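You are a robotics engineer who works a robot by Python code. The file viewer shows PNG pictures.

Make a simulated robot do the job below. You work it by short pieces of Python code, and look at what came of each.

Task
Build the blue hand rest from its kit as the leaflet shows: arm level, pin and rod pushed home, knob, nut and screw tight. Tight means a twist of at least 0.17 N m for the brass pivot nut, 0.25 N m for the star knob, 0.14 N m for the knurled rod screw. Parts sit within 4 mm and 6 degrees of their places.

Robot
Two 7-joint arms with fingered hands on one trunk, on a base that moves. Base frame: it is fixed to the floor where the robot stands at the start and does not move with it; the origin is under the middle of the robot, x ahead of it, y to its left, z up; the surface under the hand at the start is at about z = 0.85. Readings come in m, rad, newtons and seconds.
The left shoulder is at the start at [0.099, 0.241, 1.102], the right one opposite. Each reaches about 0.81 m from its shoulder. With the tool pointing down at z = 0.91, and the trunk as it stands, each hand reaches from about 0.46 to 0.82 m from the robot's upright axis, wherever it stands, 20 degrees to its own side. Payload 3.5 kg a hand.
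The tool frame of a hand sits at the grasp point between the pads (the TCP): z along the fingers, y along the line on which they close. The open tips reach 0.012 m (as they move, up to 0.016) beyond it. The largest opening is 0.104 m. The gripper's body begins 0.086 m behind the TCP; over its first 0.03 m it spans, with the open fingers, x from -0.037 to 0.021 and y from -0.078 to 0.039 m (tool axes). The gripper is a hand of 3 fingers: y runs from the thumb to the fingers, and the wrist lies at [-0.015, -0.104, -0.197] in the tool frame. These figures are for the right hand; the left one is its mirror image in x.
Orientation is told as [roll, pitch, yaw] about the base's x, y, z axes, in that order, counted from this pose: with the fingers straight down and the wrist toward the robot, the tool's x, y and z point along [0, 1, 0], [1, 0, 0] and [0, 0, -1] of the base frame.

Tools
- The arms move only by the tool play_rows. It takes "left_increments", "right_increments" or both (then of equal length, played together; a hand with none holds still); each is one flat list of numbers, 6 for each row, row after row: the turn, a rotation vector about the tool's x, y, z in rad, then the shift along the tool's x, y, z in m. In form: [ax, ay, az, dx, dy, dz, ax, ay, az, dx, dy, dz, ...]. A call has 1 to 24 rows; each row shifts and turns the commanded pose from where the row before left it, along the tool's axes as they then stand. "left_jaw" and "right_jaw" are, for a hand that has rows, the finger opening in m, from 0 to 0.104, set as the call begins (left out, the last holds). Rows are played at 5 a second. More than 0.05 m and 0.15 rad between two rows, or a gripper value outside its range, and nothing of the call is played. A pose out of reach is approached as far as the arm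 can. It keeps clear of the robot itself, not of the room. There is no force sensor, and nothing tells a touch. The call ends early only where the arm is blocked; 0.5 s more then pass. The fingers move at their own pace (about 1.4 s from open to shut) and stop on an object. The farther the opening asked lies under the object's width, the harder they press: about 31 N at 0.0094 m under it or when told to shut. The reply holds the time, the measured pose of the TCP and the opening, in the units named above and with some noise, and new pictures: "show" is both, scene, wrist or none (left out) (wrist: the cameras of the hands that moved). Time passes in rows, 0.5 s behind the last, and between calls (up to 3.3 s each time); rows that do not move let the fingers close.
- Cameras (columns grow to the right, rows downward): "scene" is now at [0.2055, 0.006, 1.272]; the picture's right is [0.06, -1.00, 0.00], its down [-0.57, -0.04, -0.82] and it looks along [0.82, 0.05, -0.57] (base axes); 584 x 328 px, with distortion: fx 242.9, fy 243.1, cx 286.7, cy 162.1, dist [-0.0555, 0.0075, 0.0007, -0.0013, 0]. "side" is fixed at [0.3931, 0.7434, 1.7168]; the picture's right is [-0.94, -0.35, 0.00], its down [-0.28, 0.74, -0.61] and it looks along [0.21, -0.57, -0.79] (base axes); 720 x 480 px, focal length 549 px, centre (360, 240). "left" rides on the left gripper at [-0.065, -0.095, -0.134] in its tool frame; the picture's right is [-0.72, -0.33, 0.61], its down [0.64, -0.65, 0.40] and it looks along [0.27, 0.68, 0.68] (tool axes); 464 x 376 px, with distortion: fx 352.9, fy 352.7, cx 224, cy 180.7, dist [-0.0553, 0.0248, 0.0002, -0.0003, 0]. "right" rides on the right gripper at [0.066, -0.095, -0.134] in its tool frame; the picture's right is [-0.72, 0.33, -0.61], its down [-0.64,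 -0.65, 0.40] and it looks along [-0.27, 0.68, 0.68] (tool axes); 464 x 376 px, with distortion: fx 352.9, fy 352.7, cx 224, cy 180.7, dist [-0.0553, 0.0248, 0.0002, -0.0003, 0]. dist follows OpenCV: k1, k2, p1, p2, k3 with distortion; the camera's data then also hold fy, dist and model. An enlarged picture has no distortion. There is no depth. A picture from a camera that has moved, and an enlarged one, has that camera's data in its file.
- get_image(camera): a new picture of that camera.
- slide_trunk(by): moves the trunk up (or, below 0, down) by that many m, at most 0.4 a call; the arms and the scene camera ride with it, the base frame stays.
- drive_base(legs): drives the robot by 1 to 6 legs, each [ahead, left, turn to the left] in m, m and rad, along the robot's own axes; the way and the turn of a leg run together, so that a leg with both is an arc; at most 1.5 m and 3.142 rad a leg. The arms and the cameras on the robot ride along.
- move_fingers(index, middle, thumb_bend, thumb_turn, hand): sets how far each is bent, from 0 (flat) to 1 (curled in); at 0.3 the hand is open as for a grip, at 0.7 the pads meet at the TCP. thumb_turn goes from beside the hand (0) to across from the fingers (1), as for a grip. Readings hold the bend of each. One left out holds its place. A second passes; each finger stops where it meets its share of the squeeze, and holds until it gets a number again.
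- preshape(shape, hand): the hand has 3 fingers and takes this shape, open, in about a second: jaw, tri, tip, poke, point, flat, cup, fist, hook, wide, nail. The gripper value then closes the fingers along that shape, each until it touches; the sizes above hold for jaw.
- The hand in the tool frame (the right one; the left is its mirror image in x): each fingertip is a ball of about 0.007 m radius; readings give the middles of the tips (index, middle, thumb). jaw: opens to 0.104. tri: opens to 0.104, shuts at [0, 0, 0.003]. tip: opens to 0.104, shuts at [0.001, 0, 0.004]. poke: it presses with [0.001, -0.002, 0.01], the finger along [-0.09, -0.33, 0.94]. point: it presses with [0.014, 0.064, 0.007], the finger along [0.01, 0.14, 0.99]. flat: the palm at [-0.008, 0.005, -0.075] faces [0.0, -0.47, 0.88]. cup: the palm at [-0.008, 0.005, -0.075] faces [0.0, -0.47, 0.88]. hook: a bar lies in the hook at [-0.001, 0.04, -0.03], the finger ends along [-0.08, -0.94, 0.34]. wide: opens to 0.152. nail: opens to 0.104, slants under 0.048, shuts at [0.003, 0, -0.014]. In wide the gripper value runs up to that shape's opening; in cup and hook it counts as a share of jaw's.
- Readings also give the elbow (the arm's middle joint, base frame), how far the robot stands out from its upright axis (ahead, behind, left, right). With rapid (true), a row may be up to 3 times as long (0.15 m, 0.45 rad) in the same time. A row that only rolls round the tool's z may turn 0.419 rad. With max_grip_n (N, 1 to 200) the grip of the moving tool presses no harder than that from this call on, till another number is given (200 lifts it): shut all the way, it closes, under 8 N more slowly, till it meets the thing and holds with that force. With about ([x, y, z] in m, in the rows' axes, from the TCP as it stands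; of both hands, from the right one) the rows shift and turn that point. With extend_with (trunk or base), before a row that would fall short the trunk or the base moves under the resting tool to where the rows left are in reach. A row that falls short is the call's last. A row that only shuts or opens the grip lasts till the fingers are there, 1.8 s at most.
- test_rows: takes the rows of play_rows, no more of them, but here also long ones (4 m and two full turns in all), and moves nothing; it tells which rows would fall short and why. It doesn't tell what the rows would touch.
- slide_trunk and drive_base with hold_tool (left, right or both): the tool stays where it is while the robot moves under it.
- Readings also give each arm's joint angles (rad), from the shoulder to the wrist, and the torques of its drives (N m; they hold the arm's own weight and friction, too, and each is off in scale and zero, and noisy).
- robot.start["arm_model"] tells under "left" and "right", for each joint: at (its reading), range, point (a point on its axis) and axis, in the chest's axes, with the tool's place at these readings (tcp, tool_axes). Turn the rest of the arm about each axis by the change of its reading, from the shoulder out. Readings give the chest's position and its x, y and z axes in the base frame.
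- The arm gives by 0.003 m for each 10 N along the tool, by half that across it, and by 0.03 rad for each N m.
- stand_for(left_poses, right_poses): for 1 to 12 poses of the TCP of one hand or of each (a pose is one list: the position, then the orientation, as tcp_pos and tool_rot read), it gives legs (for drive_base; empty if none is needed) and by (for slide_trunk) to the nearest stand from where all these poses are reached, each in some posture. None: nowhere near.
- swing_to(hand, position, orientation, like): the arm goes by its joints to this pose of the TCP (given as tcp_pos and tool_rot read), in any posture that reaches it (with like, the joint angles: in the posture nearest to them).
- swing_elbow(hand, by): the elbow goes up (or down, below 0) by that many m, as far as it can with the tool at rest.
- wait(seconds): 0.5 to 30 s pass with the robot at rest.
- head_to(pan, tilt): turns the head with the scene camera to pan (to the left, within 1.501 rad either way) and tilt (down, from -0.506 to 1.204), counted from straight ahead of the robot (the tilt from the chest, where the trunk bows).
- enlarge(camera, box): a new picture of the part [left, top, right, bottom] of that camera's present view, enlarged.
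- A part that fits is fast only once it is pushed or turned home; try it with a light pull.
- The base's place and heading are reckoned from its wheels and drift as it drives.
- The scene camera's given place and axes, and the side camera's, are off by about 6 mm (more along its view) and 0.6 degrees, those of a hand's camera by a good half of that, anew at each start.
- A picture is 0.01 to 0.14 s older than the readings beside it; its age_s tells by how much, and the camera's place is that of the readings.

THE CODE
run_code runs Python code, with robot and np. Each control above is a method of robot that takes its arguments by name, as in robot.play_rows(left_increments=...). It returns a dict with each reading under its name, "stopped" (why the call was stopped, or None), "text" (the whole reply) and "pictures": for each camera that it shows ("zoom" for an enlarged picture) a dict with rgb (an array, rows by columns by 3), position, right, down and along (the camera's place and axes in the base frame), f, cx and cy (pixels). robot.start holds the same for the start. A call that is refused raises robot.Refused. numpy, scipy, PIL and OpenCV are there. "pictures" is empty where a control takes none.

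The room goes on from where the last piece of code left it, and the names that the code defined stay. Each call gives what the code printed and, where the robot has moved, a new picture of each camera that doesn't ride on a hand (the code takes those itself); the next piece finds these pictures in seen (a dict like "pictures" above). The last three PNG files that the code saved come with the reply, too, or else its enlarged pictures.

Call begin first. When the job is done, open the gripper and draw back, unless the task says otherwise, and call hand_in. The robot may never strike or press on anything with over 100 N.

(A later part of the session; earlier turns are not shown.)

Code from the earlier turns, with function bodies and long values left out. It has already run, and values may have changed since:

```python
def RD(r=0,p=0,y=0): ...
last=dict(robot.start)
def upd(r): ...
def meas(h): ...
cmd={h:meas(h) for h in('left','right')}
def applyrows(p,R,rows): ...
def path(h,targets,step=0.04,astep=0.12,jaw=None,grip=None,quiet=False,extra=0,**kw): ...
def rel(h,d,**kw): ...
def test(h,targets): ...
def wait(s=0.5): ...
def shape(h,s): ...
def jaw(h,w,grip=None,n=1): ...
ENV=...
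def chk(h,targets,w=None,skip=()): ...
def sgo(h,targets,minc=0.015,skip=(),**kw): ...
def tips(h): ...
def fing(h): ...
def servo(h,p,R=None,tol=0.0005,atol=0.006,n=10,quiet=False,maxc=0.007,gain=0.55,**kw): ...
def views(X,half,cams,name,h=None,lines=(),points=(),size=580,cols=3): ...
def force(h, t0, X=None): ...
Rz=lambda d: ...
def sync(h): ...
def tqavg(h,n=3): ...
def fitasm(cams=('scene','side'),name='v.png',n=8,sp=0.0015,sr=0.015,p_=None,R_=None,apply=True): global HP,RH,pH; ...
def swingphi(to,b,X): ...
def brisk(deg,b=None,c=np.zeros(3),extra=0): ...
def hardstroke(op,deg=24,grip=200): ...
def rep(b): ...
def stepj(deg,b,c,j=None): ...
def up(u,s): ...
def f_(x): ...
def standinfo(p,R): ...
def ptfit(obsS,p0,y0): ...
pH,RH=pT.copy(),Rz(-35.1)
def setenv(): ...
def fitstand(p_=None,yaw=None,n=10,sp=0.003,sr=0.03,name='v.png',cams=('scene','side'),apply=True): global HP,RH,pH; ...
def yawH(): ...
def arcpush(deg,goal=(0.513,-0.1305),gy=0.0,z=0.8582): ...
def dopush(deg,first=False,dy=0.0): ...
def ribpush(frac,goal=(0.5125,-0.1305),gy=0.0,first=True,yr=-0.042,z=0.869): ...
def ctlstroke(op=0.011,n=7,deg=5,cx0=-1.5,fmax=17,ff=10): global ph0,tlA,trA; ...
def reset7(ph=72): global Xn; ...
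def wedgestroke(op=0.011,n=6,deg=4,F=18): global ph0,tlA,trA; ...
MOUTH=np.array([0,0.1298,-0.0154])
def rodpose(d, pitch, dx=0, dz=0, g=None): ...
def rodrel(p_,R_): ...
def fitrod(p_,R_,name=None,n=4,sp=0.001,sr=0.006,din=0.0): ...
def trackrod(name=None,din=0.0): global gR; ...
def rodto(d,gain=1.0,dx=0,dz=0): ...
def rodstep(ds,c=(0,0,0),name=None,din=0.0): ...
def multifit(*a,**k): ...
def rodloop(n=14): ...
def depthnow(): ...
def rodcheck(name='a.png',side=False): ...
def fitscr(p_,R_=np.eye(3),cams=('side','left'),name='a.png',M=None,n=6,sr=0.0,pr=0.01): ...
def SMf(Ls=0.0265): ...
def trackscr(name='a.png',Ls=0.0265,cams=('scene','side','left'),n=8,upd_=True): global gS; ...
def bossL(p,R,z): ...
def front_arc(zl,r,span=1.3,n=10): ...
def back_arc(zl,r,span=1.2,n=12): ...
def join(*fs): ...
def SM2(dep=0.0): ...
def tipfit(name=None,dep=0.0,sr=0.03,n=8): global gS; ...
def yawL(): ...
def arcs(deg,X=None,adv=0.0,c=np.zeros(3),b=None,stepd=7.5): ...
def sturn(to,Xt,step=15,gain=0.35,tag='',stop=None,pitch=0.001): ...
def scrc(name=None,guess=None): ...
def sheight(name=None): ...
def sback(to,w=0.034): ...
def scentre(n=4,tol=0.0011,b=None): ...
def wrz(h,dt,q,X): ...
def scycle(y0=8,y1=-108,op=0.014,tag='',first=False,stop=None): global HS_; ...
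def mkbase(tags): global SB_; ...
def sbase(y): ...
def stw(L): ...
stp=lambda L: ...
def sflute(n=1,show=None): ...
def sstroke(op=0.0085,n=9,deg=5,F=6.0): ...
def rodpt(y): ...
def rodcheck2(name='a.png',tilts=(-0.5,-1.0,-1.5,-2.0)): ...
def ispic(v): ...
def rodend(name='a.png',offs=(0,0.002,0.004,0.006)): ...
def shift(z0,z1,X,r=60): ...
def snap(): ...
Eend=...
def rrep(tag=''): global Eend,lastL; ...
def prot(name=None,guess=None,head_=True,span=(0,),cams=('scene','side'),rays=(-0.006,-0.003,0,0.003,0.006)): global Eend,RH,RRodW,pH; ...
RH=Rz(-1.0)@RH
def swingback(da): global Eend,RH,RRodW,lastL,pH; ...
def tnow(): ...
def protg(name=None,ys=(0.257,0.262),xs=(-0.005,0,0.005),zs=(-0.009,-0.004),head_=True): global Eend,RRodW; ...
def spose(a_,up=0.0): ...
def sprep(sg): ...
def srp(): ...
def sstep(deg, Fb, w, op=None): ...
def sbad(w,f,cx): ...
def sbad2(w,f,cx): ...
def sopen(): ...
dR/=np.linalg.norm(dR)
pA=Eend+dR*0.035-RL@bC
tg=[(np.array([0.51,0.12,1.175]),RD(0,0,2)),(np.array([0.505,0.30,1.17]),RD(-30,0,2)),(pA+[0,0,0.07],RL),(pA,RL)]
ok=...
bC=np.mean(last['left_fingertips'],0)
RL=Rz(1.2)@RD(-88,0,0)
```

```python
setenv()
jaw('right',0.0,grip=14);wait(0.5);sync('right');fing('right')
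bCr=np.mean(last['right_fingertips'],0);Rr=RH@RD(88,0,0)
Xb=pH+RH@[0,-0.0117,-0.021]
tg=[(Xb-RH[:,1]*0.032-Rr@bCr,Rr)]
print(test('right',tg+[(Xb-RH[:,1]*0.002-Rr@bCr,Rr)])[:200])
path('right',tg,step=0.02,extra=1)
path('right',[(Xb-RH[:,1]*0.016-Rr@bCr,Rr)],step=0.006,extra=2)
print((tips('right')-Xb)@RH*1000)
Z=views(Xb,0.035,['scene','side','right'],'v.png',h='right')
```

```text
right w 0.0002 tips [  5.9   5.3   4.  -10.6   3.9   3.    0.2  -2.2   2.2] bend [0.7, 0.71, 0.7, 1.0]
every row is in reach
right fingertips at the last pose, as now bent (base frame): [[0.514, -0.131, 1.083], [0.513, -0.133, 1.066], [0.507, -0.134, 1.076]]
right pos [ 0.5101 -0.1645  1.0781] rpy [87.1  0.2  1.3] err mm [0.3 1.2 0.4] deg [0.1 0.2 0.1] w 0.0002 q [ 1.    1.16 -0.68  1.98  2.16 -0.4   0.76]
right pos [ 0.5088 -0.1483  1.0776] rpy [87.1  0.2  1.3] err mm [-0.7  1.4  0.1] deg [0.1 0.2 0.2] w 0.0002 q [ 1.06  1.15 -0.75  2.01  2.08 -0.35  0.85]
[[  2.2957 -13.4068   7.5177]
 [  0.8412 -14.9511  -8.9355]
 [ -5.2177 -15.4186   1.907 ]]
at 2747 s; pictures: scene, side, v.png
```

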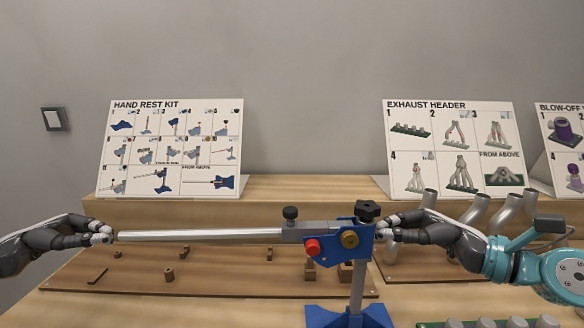

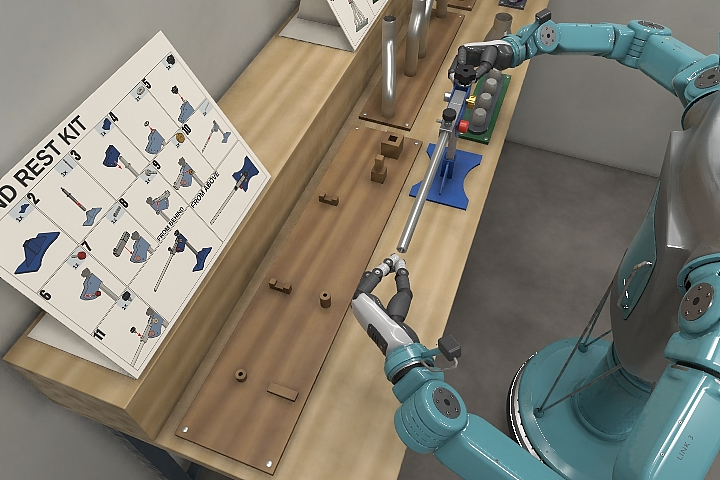

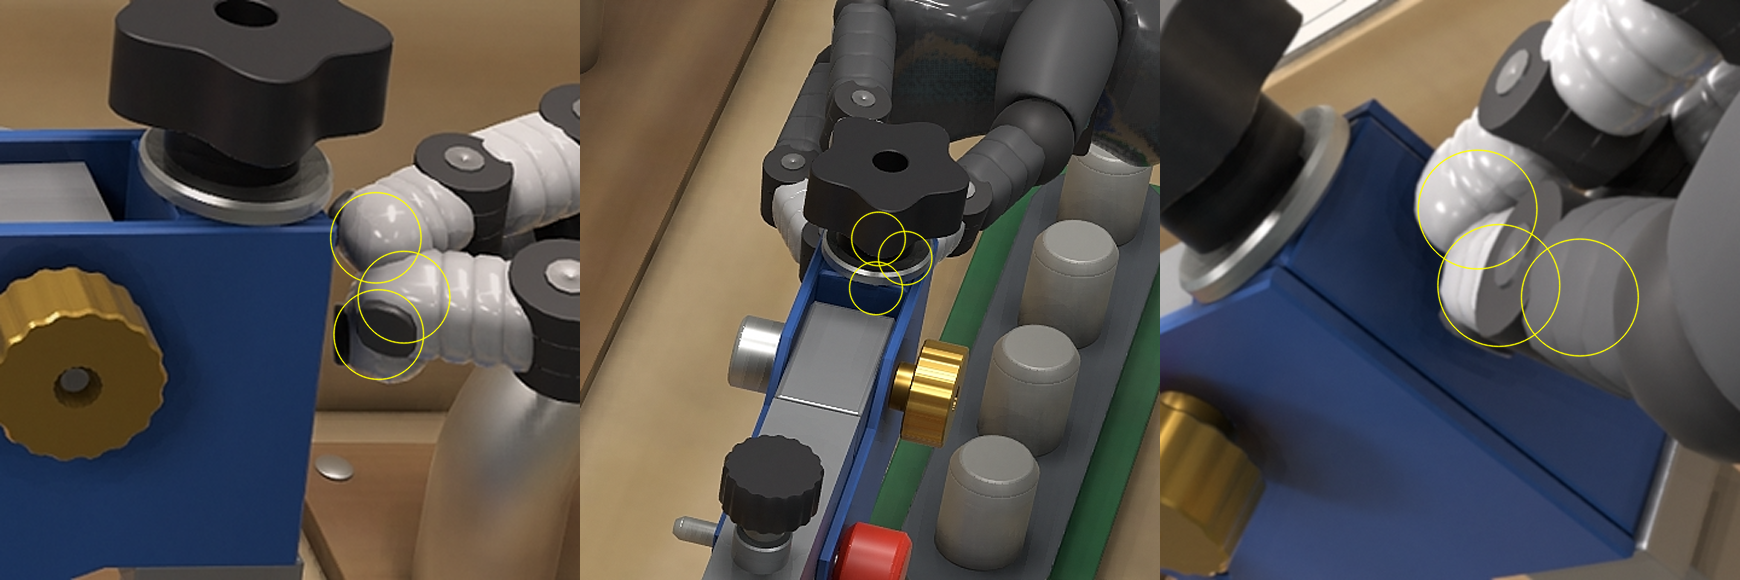

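```python
def both(dl,dr,extra=1):
    rl=[np.r_[0,0,0,cmd['left'][1].T@dl]]+[np.zeros(6)]*extra;rr=[np.r_[0,0,0,cmd['right'][1].T@dr]]+[np.zeros(6)]*extra
    r=upd(robot.play_rows(left_increments=[float(x) for x in np.ravel(rl)],right_increments=[float(x) for x in np.ravel(rr)]))
    cmd['left']=applyrows(*cmd['left'],rl);cmd['right']=applyrows(*cmd['right'],rr)
    if r.get('stopped'): print(r['text'][:300]);sync('left');sync('right')
    return r
Yh=RH[:,1].copy();Yh[2]=0;Yh/=np.linalg.norm(Yh)
e=Eend+dR*0.016-tips('left').mean(0);rel('left',e,quiet=True,extra=1)
rel('right',Yh*0.002,quiet=True,extra=1)
tL0=tqavg('left',2);tR0=tqavg('right',1);pH0=pH.copy()
def prep(tag):
    r=prot(rays=(0,),span=(0,));FL=force('left',tL0)@RH;FR=force('right',tR0)@RH
    print(tag,'prot',r[0],r[1],'yaw',r[2],'dpH',((pH-pH0)*1000).round(1),'tilt %.2f'%np.degrees(RH[2,1]),'FL',FL.round(1),'FR',FR.round(1),'Ltips',((tips('left')-Eend)@RH*1000).mean(0).round(1),'Rtips',((tips('right')-pH)@RH*1000).mean(0).round(1))
    return FL,FR
for i in range(6):
    both(-Yh*0.0014,Yh*0.0007);FL,FR=prep(i)
    if FL[1]>3 or FR[1]<-3: break
Z=views(Eend,0.03,['scene','side','left'],'v.png',h='left')
```

```text
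0 prot [  0.2 258.9  -6.4] 131 yaw 1.1 dpH [ 0.  -0.2 -0.5] tilt -0.67 FL [-0.8  0.8 -0. ] FR [-1.5 -1.4  0.2] Ltips [ 0.4 12.9 -1.7] Rtips [  2.  -23.9 -20.4]
1 prot [  0.1 259.   -6.7] 123 yaw 1.1 dpH [ 0.  -0.1 -0.6] tilt -0.64 FL [-1.   0.8  0.1] FR [-0.   0.2  0. ] Ltips [-0.4 10.9 -1.4] Rtips [  2.  -24.  -20.4]
2 prot [  0.1 258.9  -6.8] 122 yaw 1.1 dpH [ 0.  -0.2 -0.6] tilt -0.60 FL [-0.7  0.7 -0.1] FR [-0.6 -0.9 -0.1] Ltips [ 0.9 10.2 -0.9] Rtips [  1.4 -23.1 -20.2]
3 prot [  0.1 259.   -6.6] 122 yaw 1.1 dpH [-0.  -0.2 -0.6] tilt -0.64 FL [-1.6  1.6 -0.2] FR [ 0.   0.1 -0.1] Ltips [-0.4  9.3 -0.4] Rtips [ -0.9 -23.2 -20.5]
4 prot [  0.3 258.7  -6.6] 117 yaw 1.1 dpH [ 0.  -0.2 -0.5] tilt -0.67 FL [-0.5  1.5 -0. ] FR [ 0.2  0.4 -0. ] Ltips [-1.   8.6 -0.2] Rtips [ -1.  -23.1 -20.5]
5 prot [  0.3 258.1  -6.9] 120 yaw 1.1 dpH [-0.1 -0.4 -0.8] tilt -0.55 FL [0.3 3.2 0. ] FR [ 1.2  0.4 -0.3] Ltips [-1.1  8.9 -0.4] Rtips [ -0.1 -22.1 -19.6]
at 2755 s; pictures: scene, side, v.png
```

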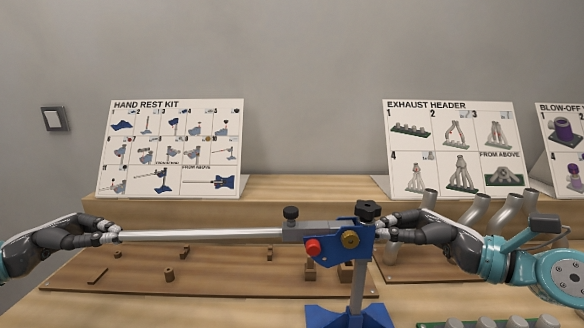

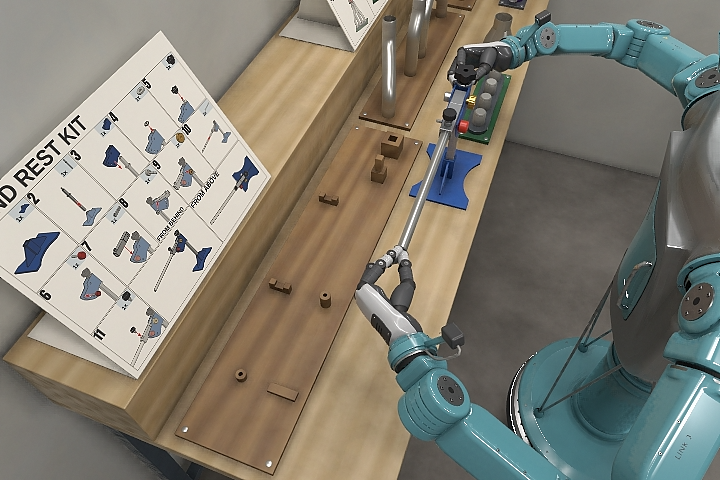

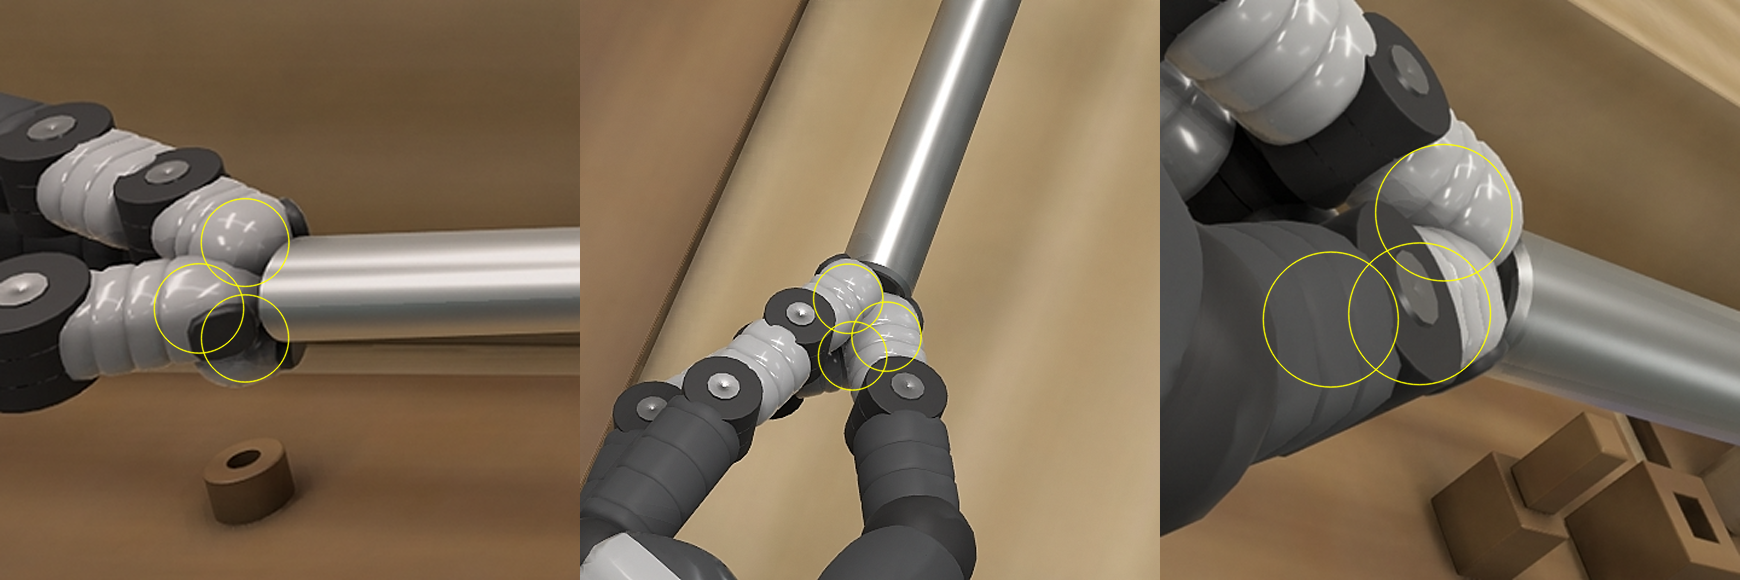

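```python
for i in range(16):
    d=FL[1]+FR[1]
    dl=0.0007 if d<2.5 else 0.0001;dr=0.0007 if d>-2.5 else 0.0001
    both(-Yh*dl,Yh*dr);FL,FR=prep(i)
    if FL[1]>21 or FR[1]<-21 or abs(FL[0])>5 or abs(FL[2])>6 or np.linalg.norm(pH-pH0)>0.004: break
fing('left');fing('right')
Z=views(Eend,0.03,['scene','side','left'],'v.png',h='left')
```

```text
0 prot [  0.6 258.2  -6.4] 121 yaw 1.2 dpH [-0.1 -0.4 -0.7] tilt -0.63 FL [0.4 2.8 0.1] FR [-0.6 -1.5  0.1] Ltips [-0.6  8.6 -1.1] Rtips [ -0.3 -22.2 -19.6]
1 prot [  0.7 258.1  -6.7] 119 yaw 1.2 dpH [-0.1 -0.2 -0.9] tilt -0.53 FL [0.1 4.  0.2] FR [-0.6 -3.4 -0.5] Ltips [-0.4  8.4 -1.1] Rtips [ -0.2 -22.1 -19.4]
2 prot [  0.9 258.   -6.7] 119 yaw 1.3 dpH [ 0.1 -0.1 -1. ] tilt -0.50 FL [1.8 5.  0.2] FR [-1.1 -7.  -0.9] Ltips [ 0.5  8.3 -0.8] Rtips [ -1.2 -20.1 -18.1]
3 prot [ -0.3 258.2  -4.6] 136 yaw 1.6 dpH [ 1.5 -0.1 -0.9] tilt -0.57 FL [-1.2  6.1 -0.2] FR [-0.8 -4.  -0.2] Ltips [ 1.   7.2 -2.5] Rtips [  0.6 -21.1 -19.8]
4 prot [ -0.5 258.1  -4. ] 145 yaw 1.7 dpH [ 1.7 -0.1 -0.9] tilt -0.48 FL [-0.7  5.6  0. ] FR [-0.4 -4.2 -1. ] Ltips [ 2.4  7.2 -4.6] Rtips [  1.6 -21.9 -19.9]
5 prot [  0.  258.8  -2.8] 103 yaw 2.0 dpH [ 2.1 -0.  -1. ] tilt -0.52 FL [0.1 8.4 0.1] FR [ -4.5 -10.8  -0.2] Ltips [ 6.9  5.1 -8.4] Rtips [  2.7 -23.5 -20.3]
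6 prot [ -0.  257.7  -3.2] 96 yaw 2.2 dpH [ 2.5  0.2 -0.6] tilt -0.68 FL [0.3 4.6 0.1] FR [-3.2 -9.4 -0.4] Ltips [ 5.   4.4 -5.7] Rtips [  3.5 -23.5 -21.4]
7 prot [ -1.6 258.4  -3. ] 132 yaw 2.3 dpH [ 2.8  0.2 -0.9] tilt -0.53 FL [0.6 6.4 0.4] FR [ -4.9 -12.3  -1.2] Ltips [ 6.8  3.9 -7.6] Rtips [  4.4 -23.6 -20. ]
8 prot [ -1.9 258.1  -3. ] 134 yaw 2.3 dpH [ 2.8  0.2 -1.1] tilt -0.40 FL [1.3 8.5 0. ] FR [ -5.3 -15.2  -0.6] Ltips [ 6.6  4.7 -8.6] Rtips [  4.7 -24.  -19.3]
9 prot [  0.1 259.4  -3.3] 110 yaw 2.7 dpH [ 3.1  0.3 -0.8] tilt -0.62 FL [1.3 7.7 0.4] FR [ -4.2 -14.2  -0.5] Ltips [ 6.5  3.5 -4.6] Rtips [  4.2 -24.1 -19.9]
10 prot [ -0.6 259.2  -3.3] 107 yaw 2.7 dpH [ 3.1  0.3 -0.7] tilt -0.61 FL [-0.2  9.3  0.3] FR [ -4.6 -14.3  -0.4] Ltips [ 7.1  2.1 -6.3] Rtips [  4.4 -23.8 -19.5]
11 prot [ -2.2 258.2  -2.1] 130 yaw 2.8 dpH [ 3.2  0.3 -0.7] tilt -0.64 FL [-0.5 10.4  0.2] FR [ -4.4 -14.2  -0.7] Ltips [ 8.9  3.  -7.3] Rtips [  4.4 -23.8 -19.6]
12 prot [ -2.1 258.1  -2.3] 133 yaw 2.8 dpH [ 3.3  0.2 -0.7] tilt -0.60 FL [ 0.  11.7  0.4] FR [ -3.8 -14.1  -0.8] Ltips [ 9.3  2.5 -6.8] Rtips [  3.9 -23.8 -19.5]
13 prot [ -2.3 258.1  -2. ] 136 yaw 2.9 dpH [ 3.3  0.  -0.7] tilt -0.62 FL [-0.5 12.3  0.5] FR [ -5.2 -15.7  -0.7] Ltips [ 8.9  3.6 -8. ] Rtips [  3.9 -23.7 -19.5]
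14 prot [ -2.5 258.2  -1.9] 135 yaw 2.9 dpH [ 3.4  0.  -0.7] tilt -0.61 FL [-0.7 13.2  0.2] FR [ -4.5 -14.9  -0.8] Ltips [ 9.4  3.5 -8.4] Rtips [  3.8 -23.7 -19.4]
15 prot [ -2.1 258.2  -2.8] 135 yaw 3.0 dpH [ 3.5 -0.1 -0.9] tilt -0.56 FL [-0.9 14.5  0.3] FR [ -5.5 -17.2  -0.5] Ltips [ 9.8  2.6 -7.5] Rtips [  3.8 -23.8 -19.3]
left w 0.0001 tips [ -4.2 -11.1  -3.3  10.7   8.7   7.2  10.4  -2.4   1. ] bend [0.76, 0.66, 0.7, 1.0]
right w 0.0002 tips [ 10.5   8.    4.6 -14.7   8.    4.4  -1.9  12.2  -4.2] bend [0.67, 0.67, 0.72, 1.0]
at 2775 s; pictures: scene, side, v.png
```

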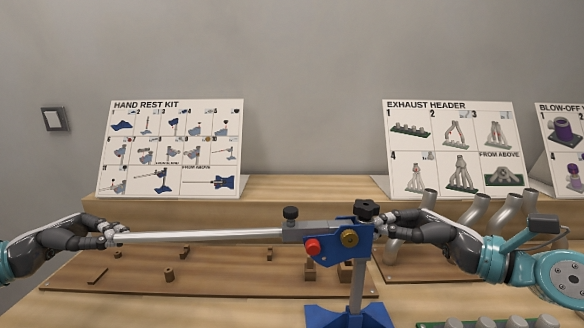

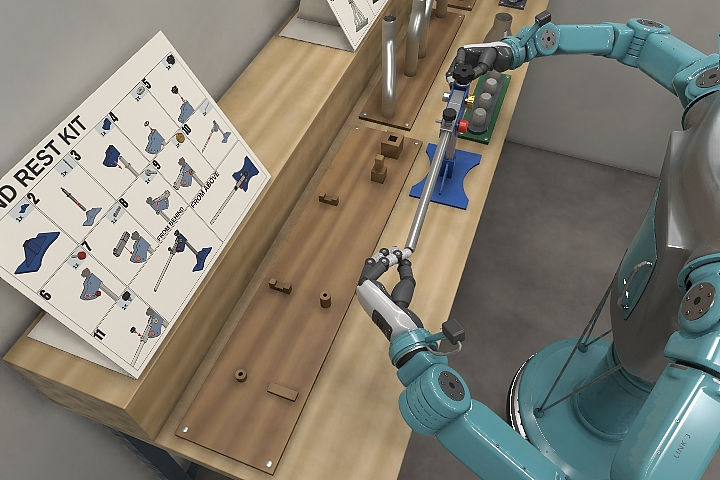

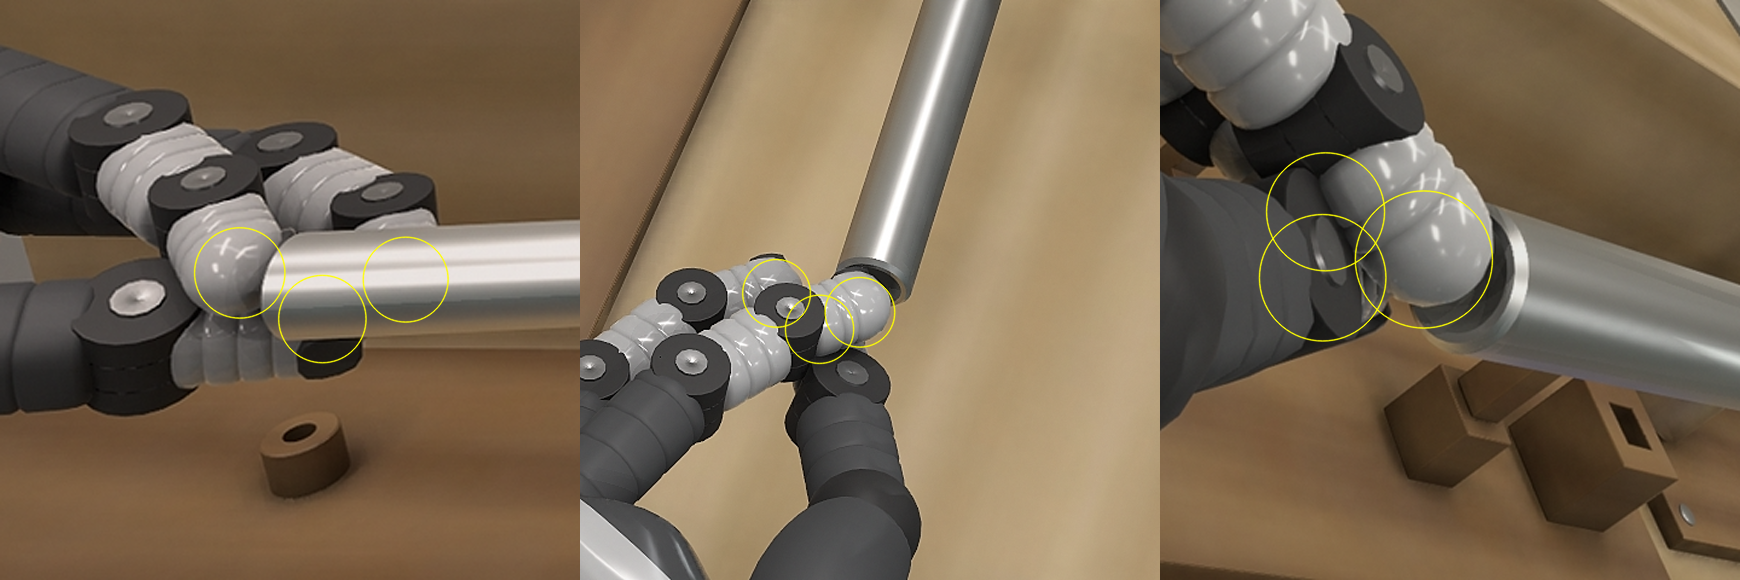

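```python
for i in range(7):
    both(-Yh*0.0007+RH[:,0]*0.0001,Yh*0.0003-RH[:,0]*0.0003);FL,FR=prep(i)
    if FL[1]>20.5 or FR[1]<-23 or abs(FL[0])>5 or abs(FL[2])>6 or np.linalg.norm(pH-pH0)>0.005: break
fing('left');fing('right')
for i in range(12):
    both(Yh*0.0012,-Yh*0.0008,extra=0);
    if i%2: FL,FR=prep('back%d'%i)
fing('left');fing('right')
Z=views(Eend,0.03,['scene','side','left'],'v.png',h='left')
```

```text
0 prot [ -2.2 258.1  -2.5] 133 yaw 3.1 dpH [ 3.4  0.  -0.8] tilt -0.59 FL [-0.6 14.5  0.2] FR [ -4.  -18.4  -0.6] Ltips [10.1  2.2 -7.5] Rtips [  3.7 -23.8 -19.4]
1 prot [ -2.4 258.1  -2.6] 133 yaw 3.1 dpH [ 3.5 -0.  -1. ] tilt -0.51 FL [-1.4 15.4  0.3] FR [ -3.8 -18.5  -0.4] Ltips [10.3  1.8 -7.4] Rtips [  3.6 -23.9 -19.3]
2 prot [ -2.5 258.1  -2.8] 133 yaw 3.2 dpH [ 3.6 -0.1 -1.1] tilt -0.42 FL [-1.1 17.   0.3] FR [ -4.2 -21.   -0.8] Ltips [11.7  1.9 -8.4] Rtips [  3.6 -23.8 -19. ]
3 prot [ -2.2 258.   -3.1] 133 yaw 3.2 dpH [ 3.7 -0.1 -1.1] tilt -0.42 FL [-0.8 17.   0.6] FR [ -3.3 -20.4  -0.7] Ltips [12.   0.7 -8.8] Rtips [  3.6 -23.9 -19. ]
4 prot [ -2.2 257.9  -3. ] 126 yaw 3.3 dpH [ 3.2  0.  -1. ] tilt -0.47 FL [-1.6 15.9  0.1] FR [ -3.2 -20.8  -0.6] Ltips [12.4 -0.2 -7.9] Rtips [  3.6 -24.  -19.2]
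5 prot [ -2.1 257.8  -3.3] 131 yaw 3.4 dpH [ 3.3 -0.  -1. ] tilt -0.48 FL [ 0.4 15.6  0.4] FR [ -3.2 -22.8  -1.2] Ltips [12.5  0.  -8.1] Rtips [  3.4 -23.9 -19.1]
6 prot [ -2.3 257.8  -2.9] 129 yaw 3.3 dpH [ 3.3  0.  -0.9] tilt -0.47 FL [-1.7 18.3  0.5] FR [ -2.  -21.7  -1.1] Ltips [13.7  0.8 -8.4] Rtips [  3.5 -24.  -19.2]
left w 0.0001 tips [ -3.6 -15.3  -7.3  11.9   9.5   7.   10.4  -2.2   0.4] bend [0.77, 0.65, 0.71, 1.0]
right w 0.0002 tips [ 10.5   8.    4.6 -14.7   8.    4.4  -1.9  12.2  -4.2] bend [0.67, 0.67, 0.72, 1.0]
back1 prot [  0.1 258.1  -2.9] 68 yaw 3.5 dpH [ 2.8 -0.  -1.1] tilt -0.41 FL [ 0.  13.4  0.1] FR [ -2.1 -18.9  -0.2] Ltips [11.9  0.1 -8.7] Rtips [  3.2 -23.3 -19.4]
back3 prot [  3.6 257.1   5.1] 56 yaw 4.1 dpH [2.2 1.4 1.1] tilt -1.96 FL [ 0.1 -0.2  0.1] FR [-2.4 -7.8  0. ] Ltips [ 17.   -4.2 -10. ] Rtips [  1.6 -20.8 -22. ]
back5 prot [  5.  254.9   1.1] 50 yaw 4.1 dpH [2.2 2.6 0.2] tilt -1.44 FL [ 1.1 -1.7  0.1] FR [-2.6 -8.   0.1] Ltips [17.3 -0.8 -6.7] Rtips [  2.3 -23.7 -21.9]
back7 prot [  6.3 256.    0.1] 63 yaw 4.0 dpH [ 2.1  1.6 -0.2] tilt -1.19 FL [ 0.3 -0.9  0.2] FR [-2.4 -6.5 -0.7] Ltips [13.8  1.3 -7.2] Rtips [  3.5 -22.4 -22. ]
back9 prot [  7.4 255.3  -1. ] 61 yaw 3.9 dpH [ 2.1  1.4 -0.3] tilt -1.04 FL [ 1.  -1.5  0.2] FR [ 0.9 -2.2 -0.4] Ltips [12.7  4.8 -6.9] Rtips [  3.3 -22.6 -20.4]
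back11 prot [  7.7 256.7  -1.1] 63 yaw 3.9 dpH [ 1.8  0.7 -0.1] tilt -0.89 FL [ 1.2 -1.4  0. ] FR [0.4 0.8 0.2] Ltips [10.6  7.3 -8.1] Rtips [ -2.8 -24.7 -23.2]
left w 0.0001 tips [-3.9 -6.3  0.9 12.3  7.4  6.1  6.2  2.4 -1.3] bend [0.73, 0.67, 0.74, 1.0]
right w 0.0002 tips [  5.    0.4   2.8 -11.5   4.1   3.   -2.3  10.4  -2.9] bend [0.72, 0.71, 0.71, 1.0]
at 2787 s; pictures: scene, side, v.png
```

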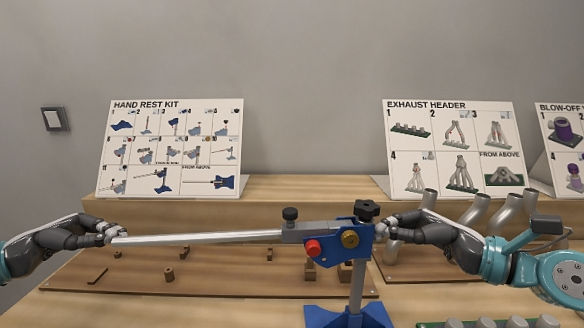

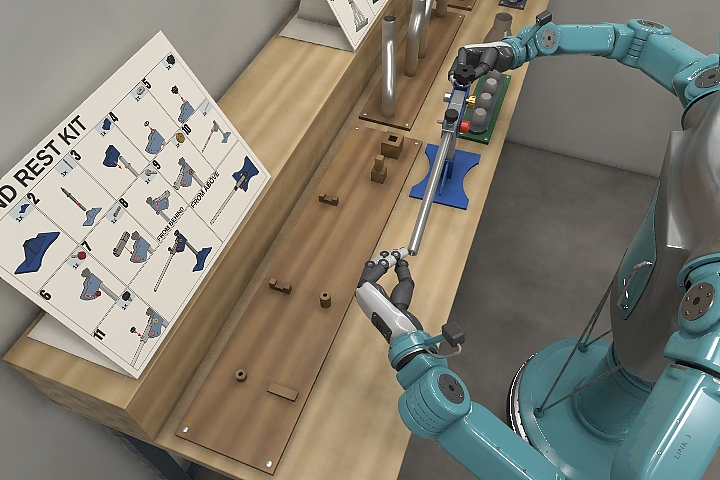

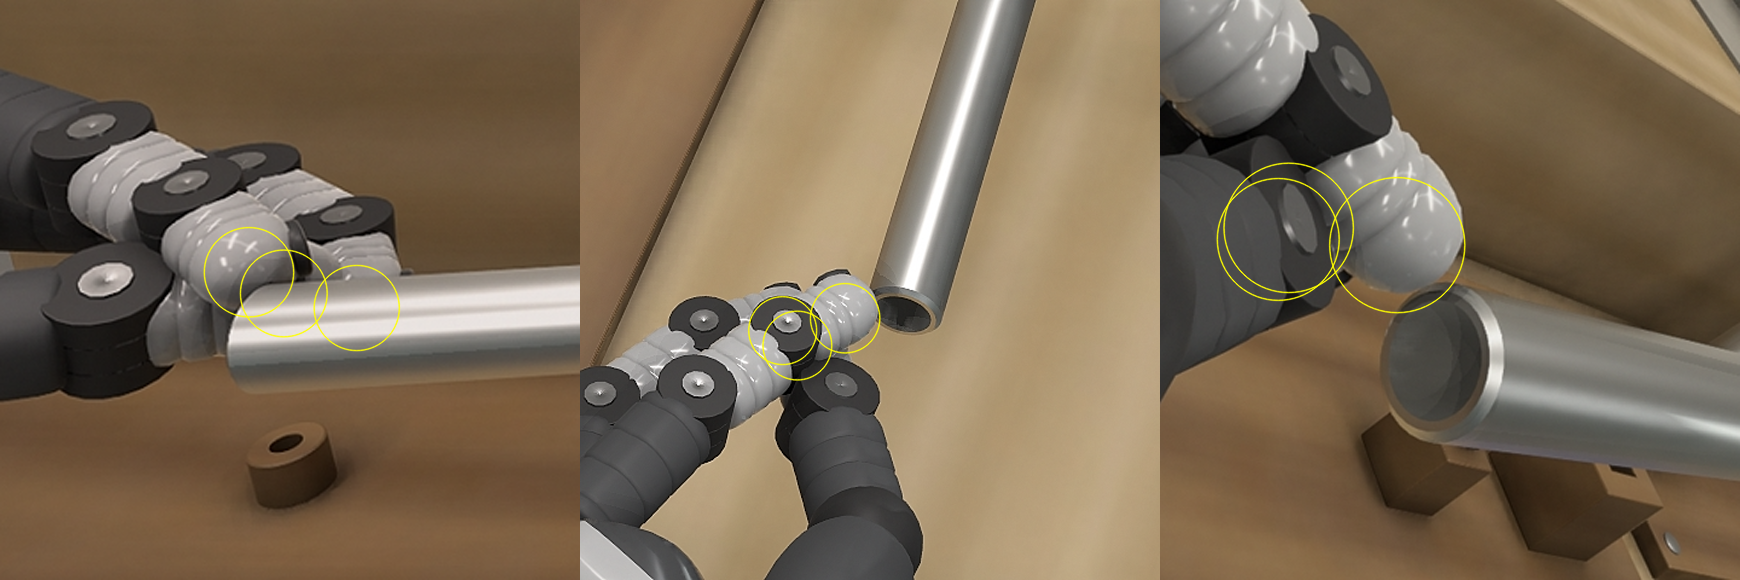

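```python
sync('left');sync('right')
for i in range(3): both(Yh*0.008+np.array([0.002,0,0.002]),-Yh*0.006,extra=0)
jaw('left',0.045,grip=200);jaw('right',0.036,grip=200);sync('left');sync('right');fing('left');fing('right')
fitstand(n=8,sp=0.002,sr=0.02,name='b.png');fitasm(name=None)
print(protg('a.png',ys=(0.257,0.261,0.265)))
```

```text
left w 0.0444 tips [ -6.3  28.6   4.3  11.6  29.4   4.1   0.9 -31.2   3.1] bend [0.53, 0.53, 0.54, 1.0]
right w 0.0339 tips [  6.2  25.4   3.4 -11.3  25.2   3.7  -0.8 -25.7   3.1] bend [0.56, 0.56, 0.57, 1.0]
scores [974, 969, 967, 966, 964] (1077, 0.24)
head [ 0.5123 -0.1181  1.0956] yaw 3.3 tilt [-0.1  0.3] base centre [ 0.5128 -0.1196  0.8501] {'BL': [0.5699, -0.0312, 0.8497], 'FL': [0.4461, -0.0382, 0.8495], 'FR': [0.4558, -0.208, 0.8505], 'BR': [0.5796, -0.2009, 0.8508]}
head [ 0.5133 -0.1185  1.0951] [-0.12 -0.24  3.97] (688, 0.15)
(2791.5, array([  0.6, 257. ,  -5.4]), [148, 148, 126], 3.9, -0.94)
at 2791 s; pictures: scene, side, b.png, a.png
```

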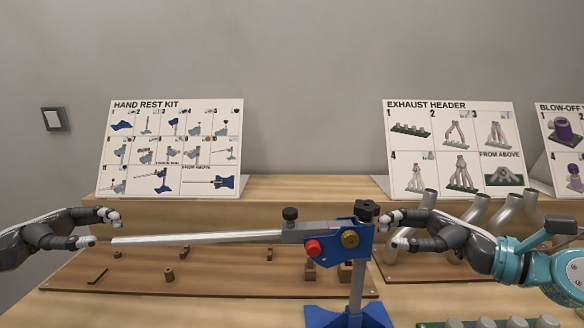

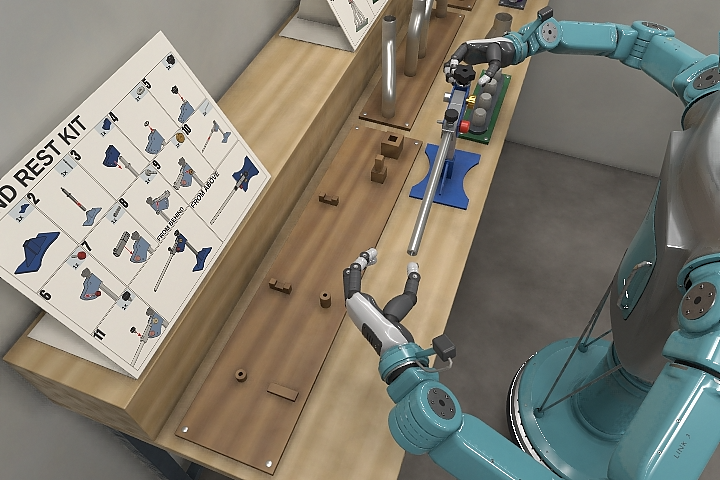

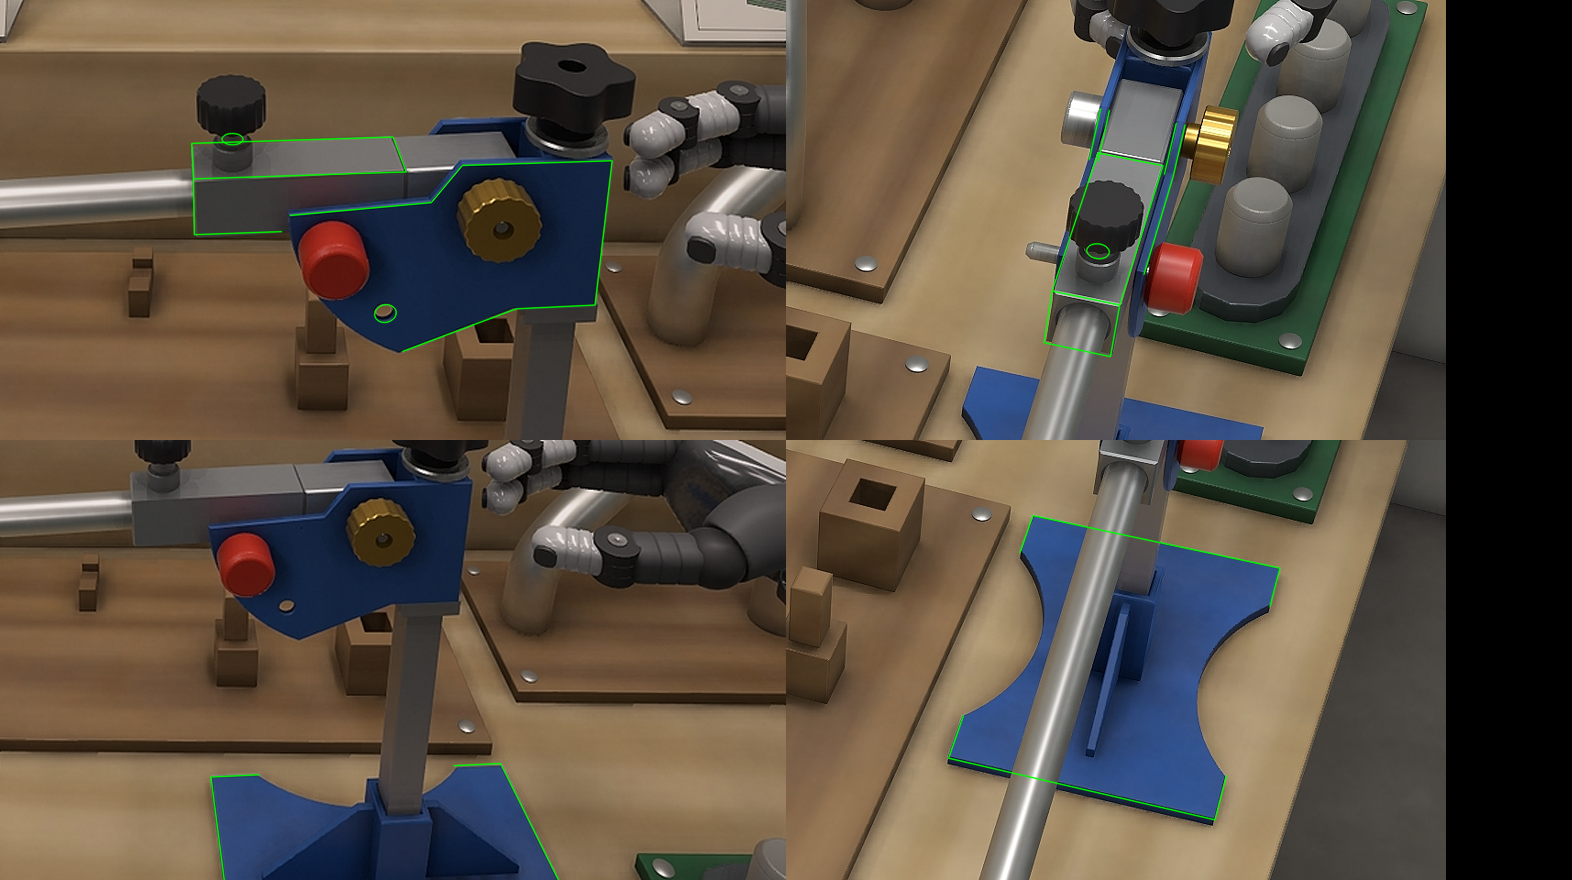

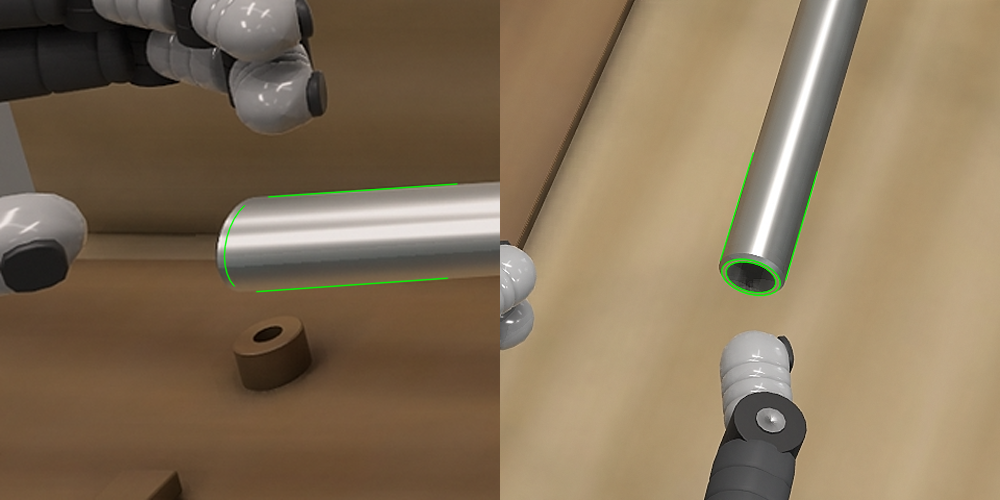

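```python
setenv();ENV['rodH']=((np.minimum(pH+RH@MOUTH,Eend)-[0.009,0,0.009]).tolist(),(np.maximum(pH+RH@MOUTH,Eend)+[0.009,0,0.009]).tolist())
Rr=Rz(3.5)@RD(85,0,0);Cp=np.array([0.5129,-0.1192,1.003])
bPo=np.array([-0.001,0,0.0037])
rel('right',-Yh*0.012,quiet=True)
path('right',[(Cp-Rr@bPo-RH[:,1]*0.045,Rr)],step=0.025,quiet=True)
path('right',[(Cp-Rr@bPo,Rr)],step=0.012,quiet=True,extra=1);servo('right',Cp-Rr@bPo,Rr,n=3,tol=0.0007)
print((tips('right')-Cp)@RH*1000)
Z=views(Cp,0.04,['scene','side','right'],'v.png',h='right',lines=[np.array([Cp+RH@[sx*0.007,sy*0.007,-0.04],Cp+RH@[sx*0.007,sy*0.007,0.02]]) for sx in(-1,1) for sy in (-1,1)])
```

```text
right at [ 0.5133 -0.1226  1.0041] off mm [ 0.18  0.19 -0.22] deg [-0.03 -0.06  0.05] cmd off [-0.3  0.2 -0.4] n 2
[[ 25.5899   0.2581   6.991 ]
 [ 25.3886  -0.6911 -10.4859]
 [-26.311   -0.0215   0.5031]]
at 2795 s; pictures: scene, side, v.png
```

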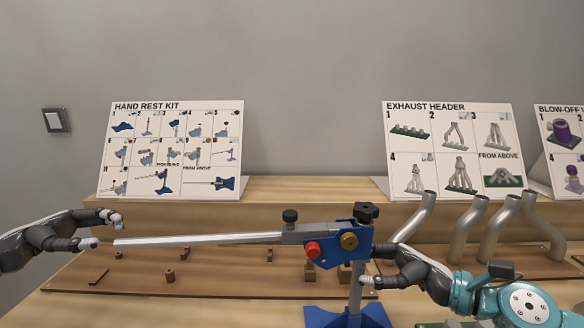

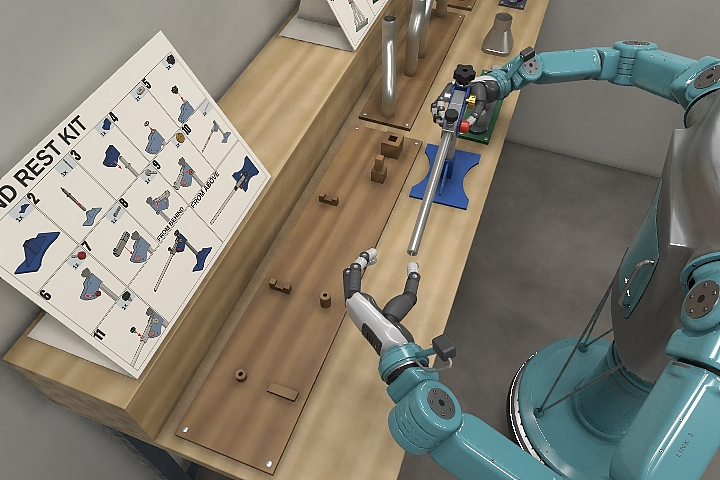

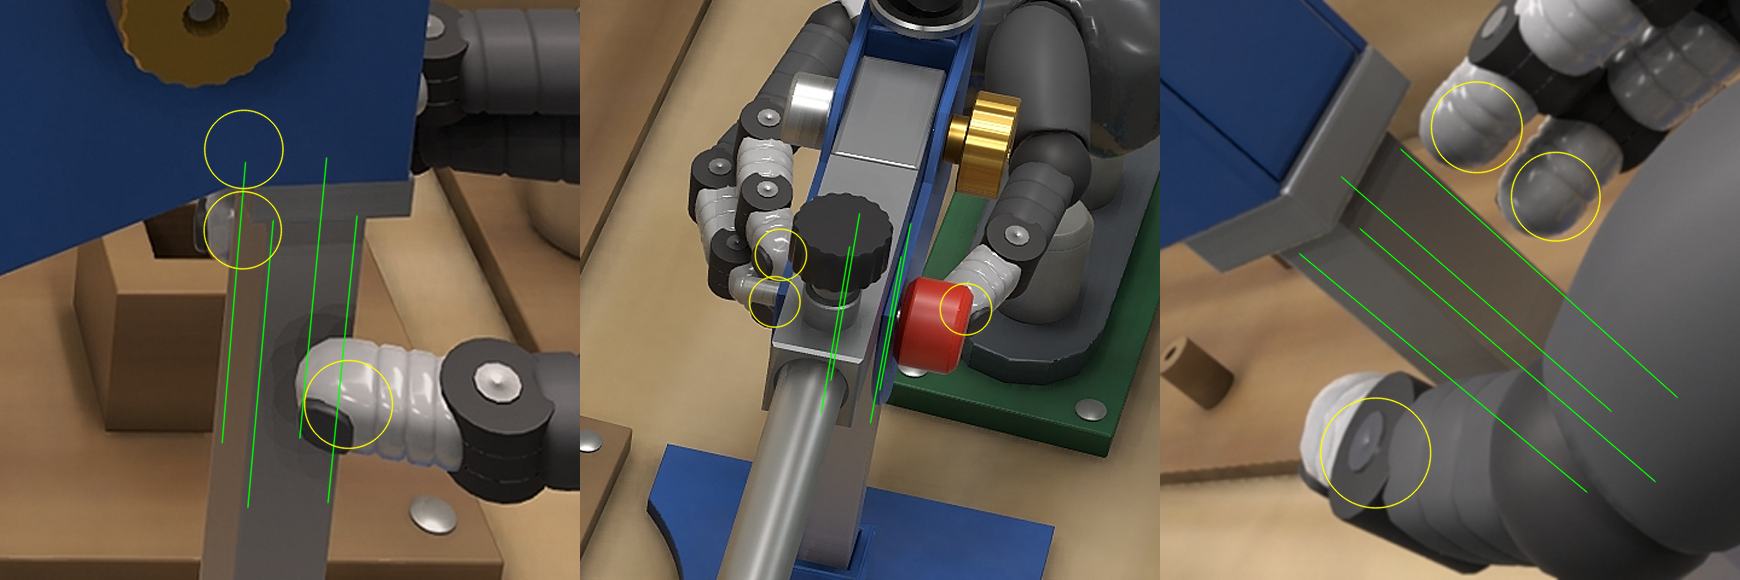

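```python
jaw('right',0.018,grip=200);jaw('right',0.004,grip=200);fing('right');Gp=meas('right')[0]
print(protg(),pH)
p0=cmd['left'][0]
tg=[(p0+[0,0.005,0.05],cmd['left'][1]),(np.array([0.505,0.31,1.17]),RD(-70,0,2)),(np.array([0.505,0.29,1.175]),RD(-25,0,2)),(np.array([0.51,0.13,1.175]),RD(0,0,4))]
ok=sgo('left',tg,step=0.04,astep=0.14,minc=0.005)
if ok:
    shape('left','tri');jaw('left',0.034,grip=200);sync('left');fing('left')
    print(protg(),pH);setenv();AZ=RH[:,2].copy();XB=pH+RH@[0,0.116,0.0033];HS_=0.019
    print(test('left',[spose(12,0.04),spose(12),spose(-30),spose(-75)])[:200])
```

```text
right w 0.011 tips [  4.5  11.9   4.2 -10.5  12.2   2.9   0.1 -12.1   2.5] bend [0.67, 0.67, 0.65, 1.0]
(2797.7, array([  0.6, 257. ,  -5.2]), [151, 151, 126], 3.9, -1.06) [ 0.5138 -0.1175  1.0961]
left pos [0.5117 0.1319 1.1738] rpy [0.2 0.2 4.2] err mm [ 1.7  1.9 -1.2] deg [0.2 0.2 0.2] w 0.0444 q [ 2.26  0.5  -1.31  1.58  1.4  -1.79  1.1 ]
left w 0.0323 tips [ -7.2  23.3   4.6   9.3  23.5   3.2   0.1 -25.1   3.1] bend [0.57, 0.57, 0.58, 1.0]
(2804.3, array([  1. , 257.1,  -7.1]), [147, 147, 147], 3.5, -0.71) [ 0.5129 -0.1177  1.0955]
every row is in reach
left fingertips at the last pose, as now bent (base frame): [[0.504, -0.027, 1.111], [0.521, -0.022, 1.112], [0.496, 0.021, 1.111]]
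at 2804 s; pictures: scene, side, 7212_zoom.png, 7214_zoom.png, 7216_zoom.png
```

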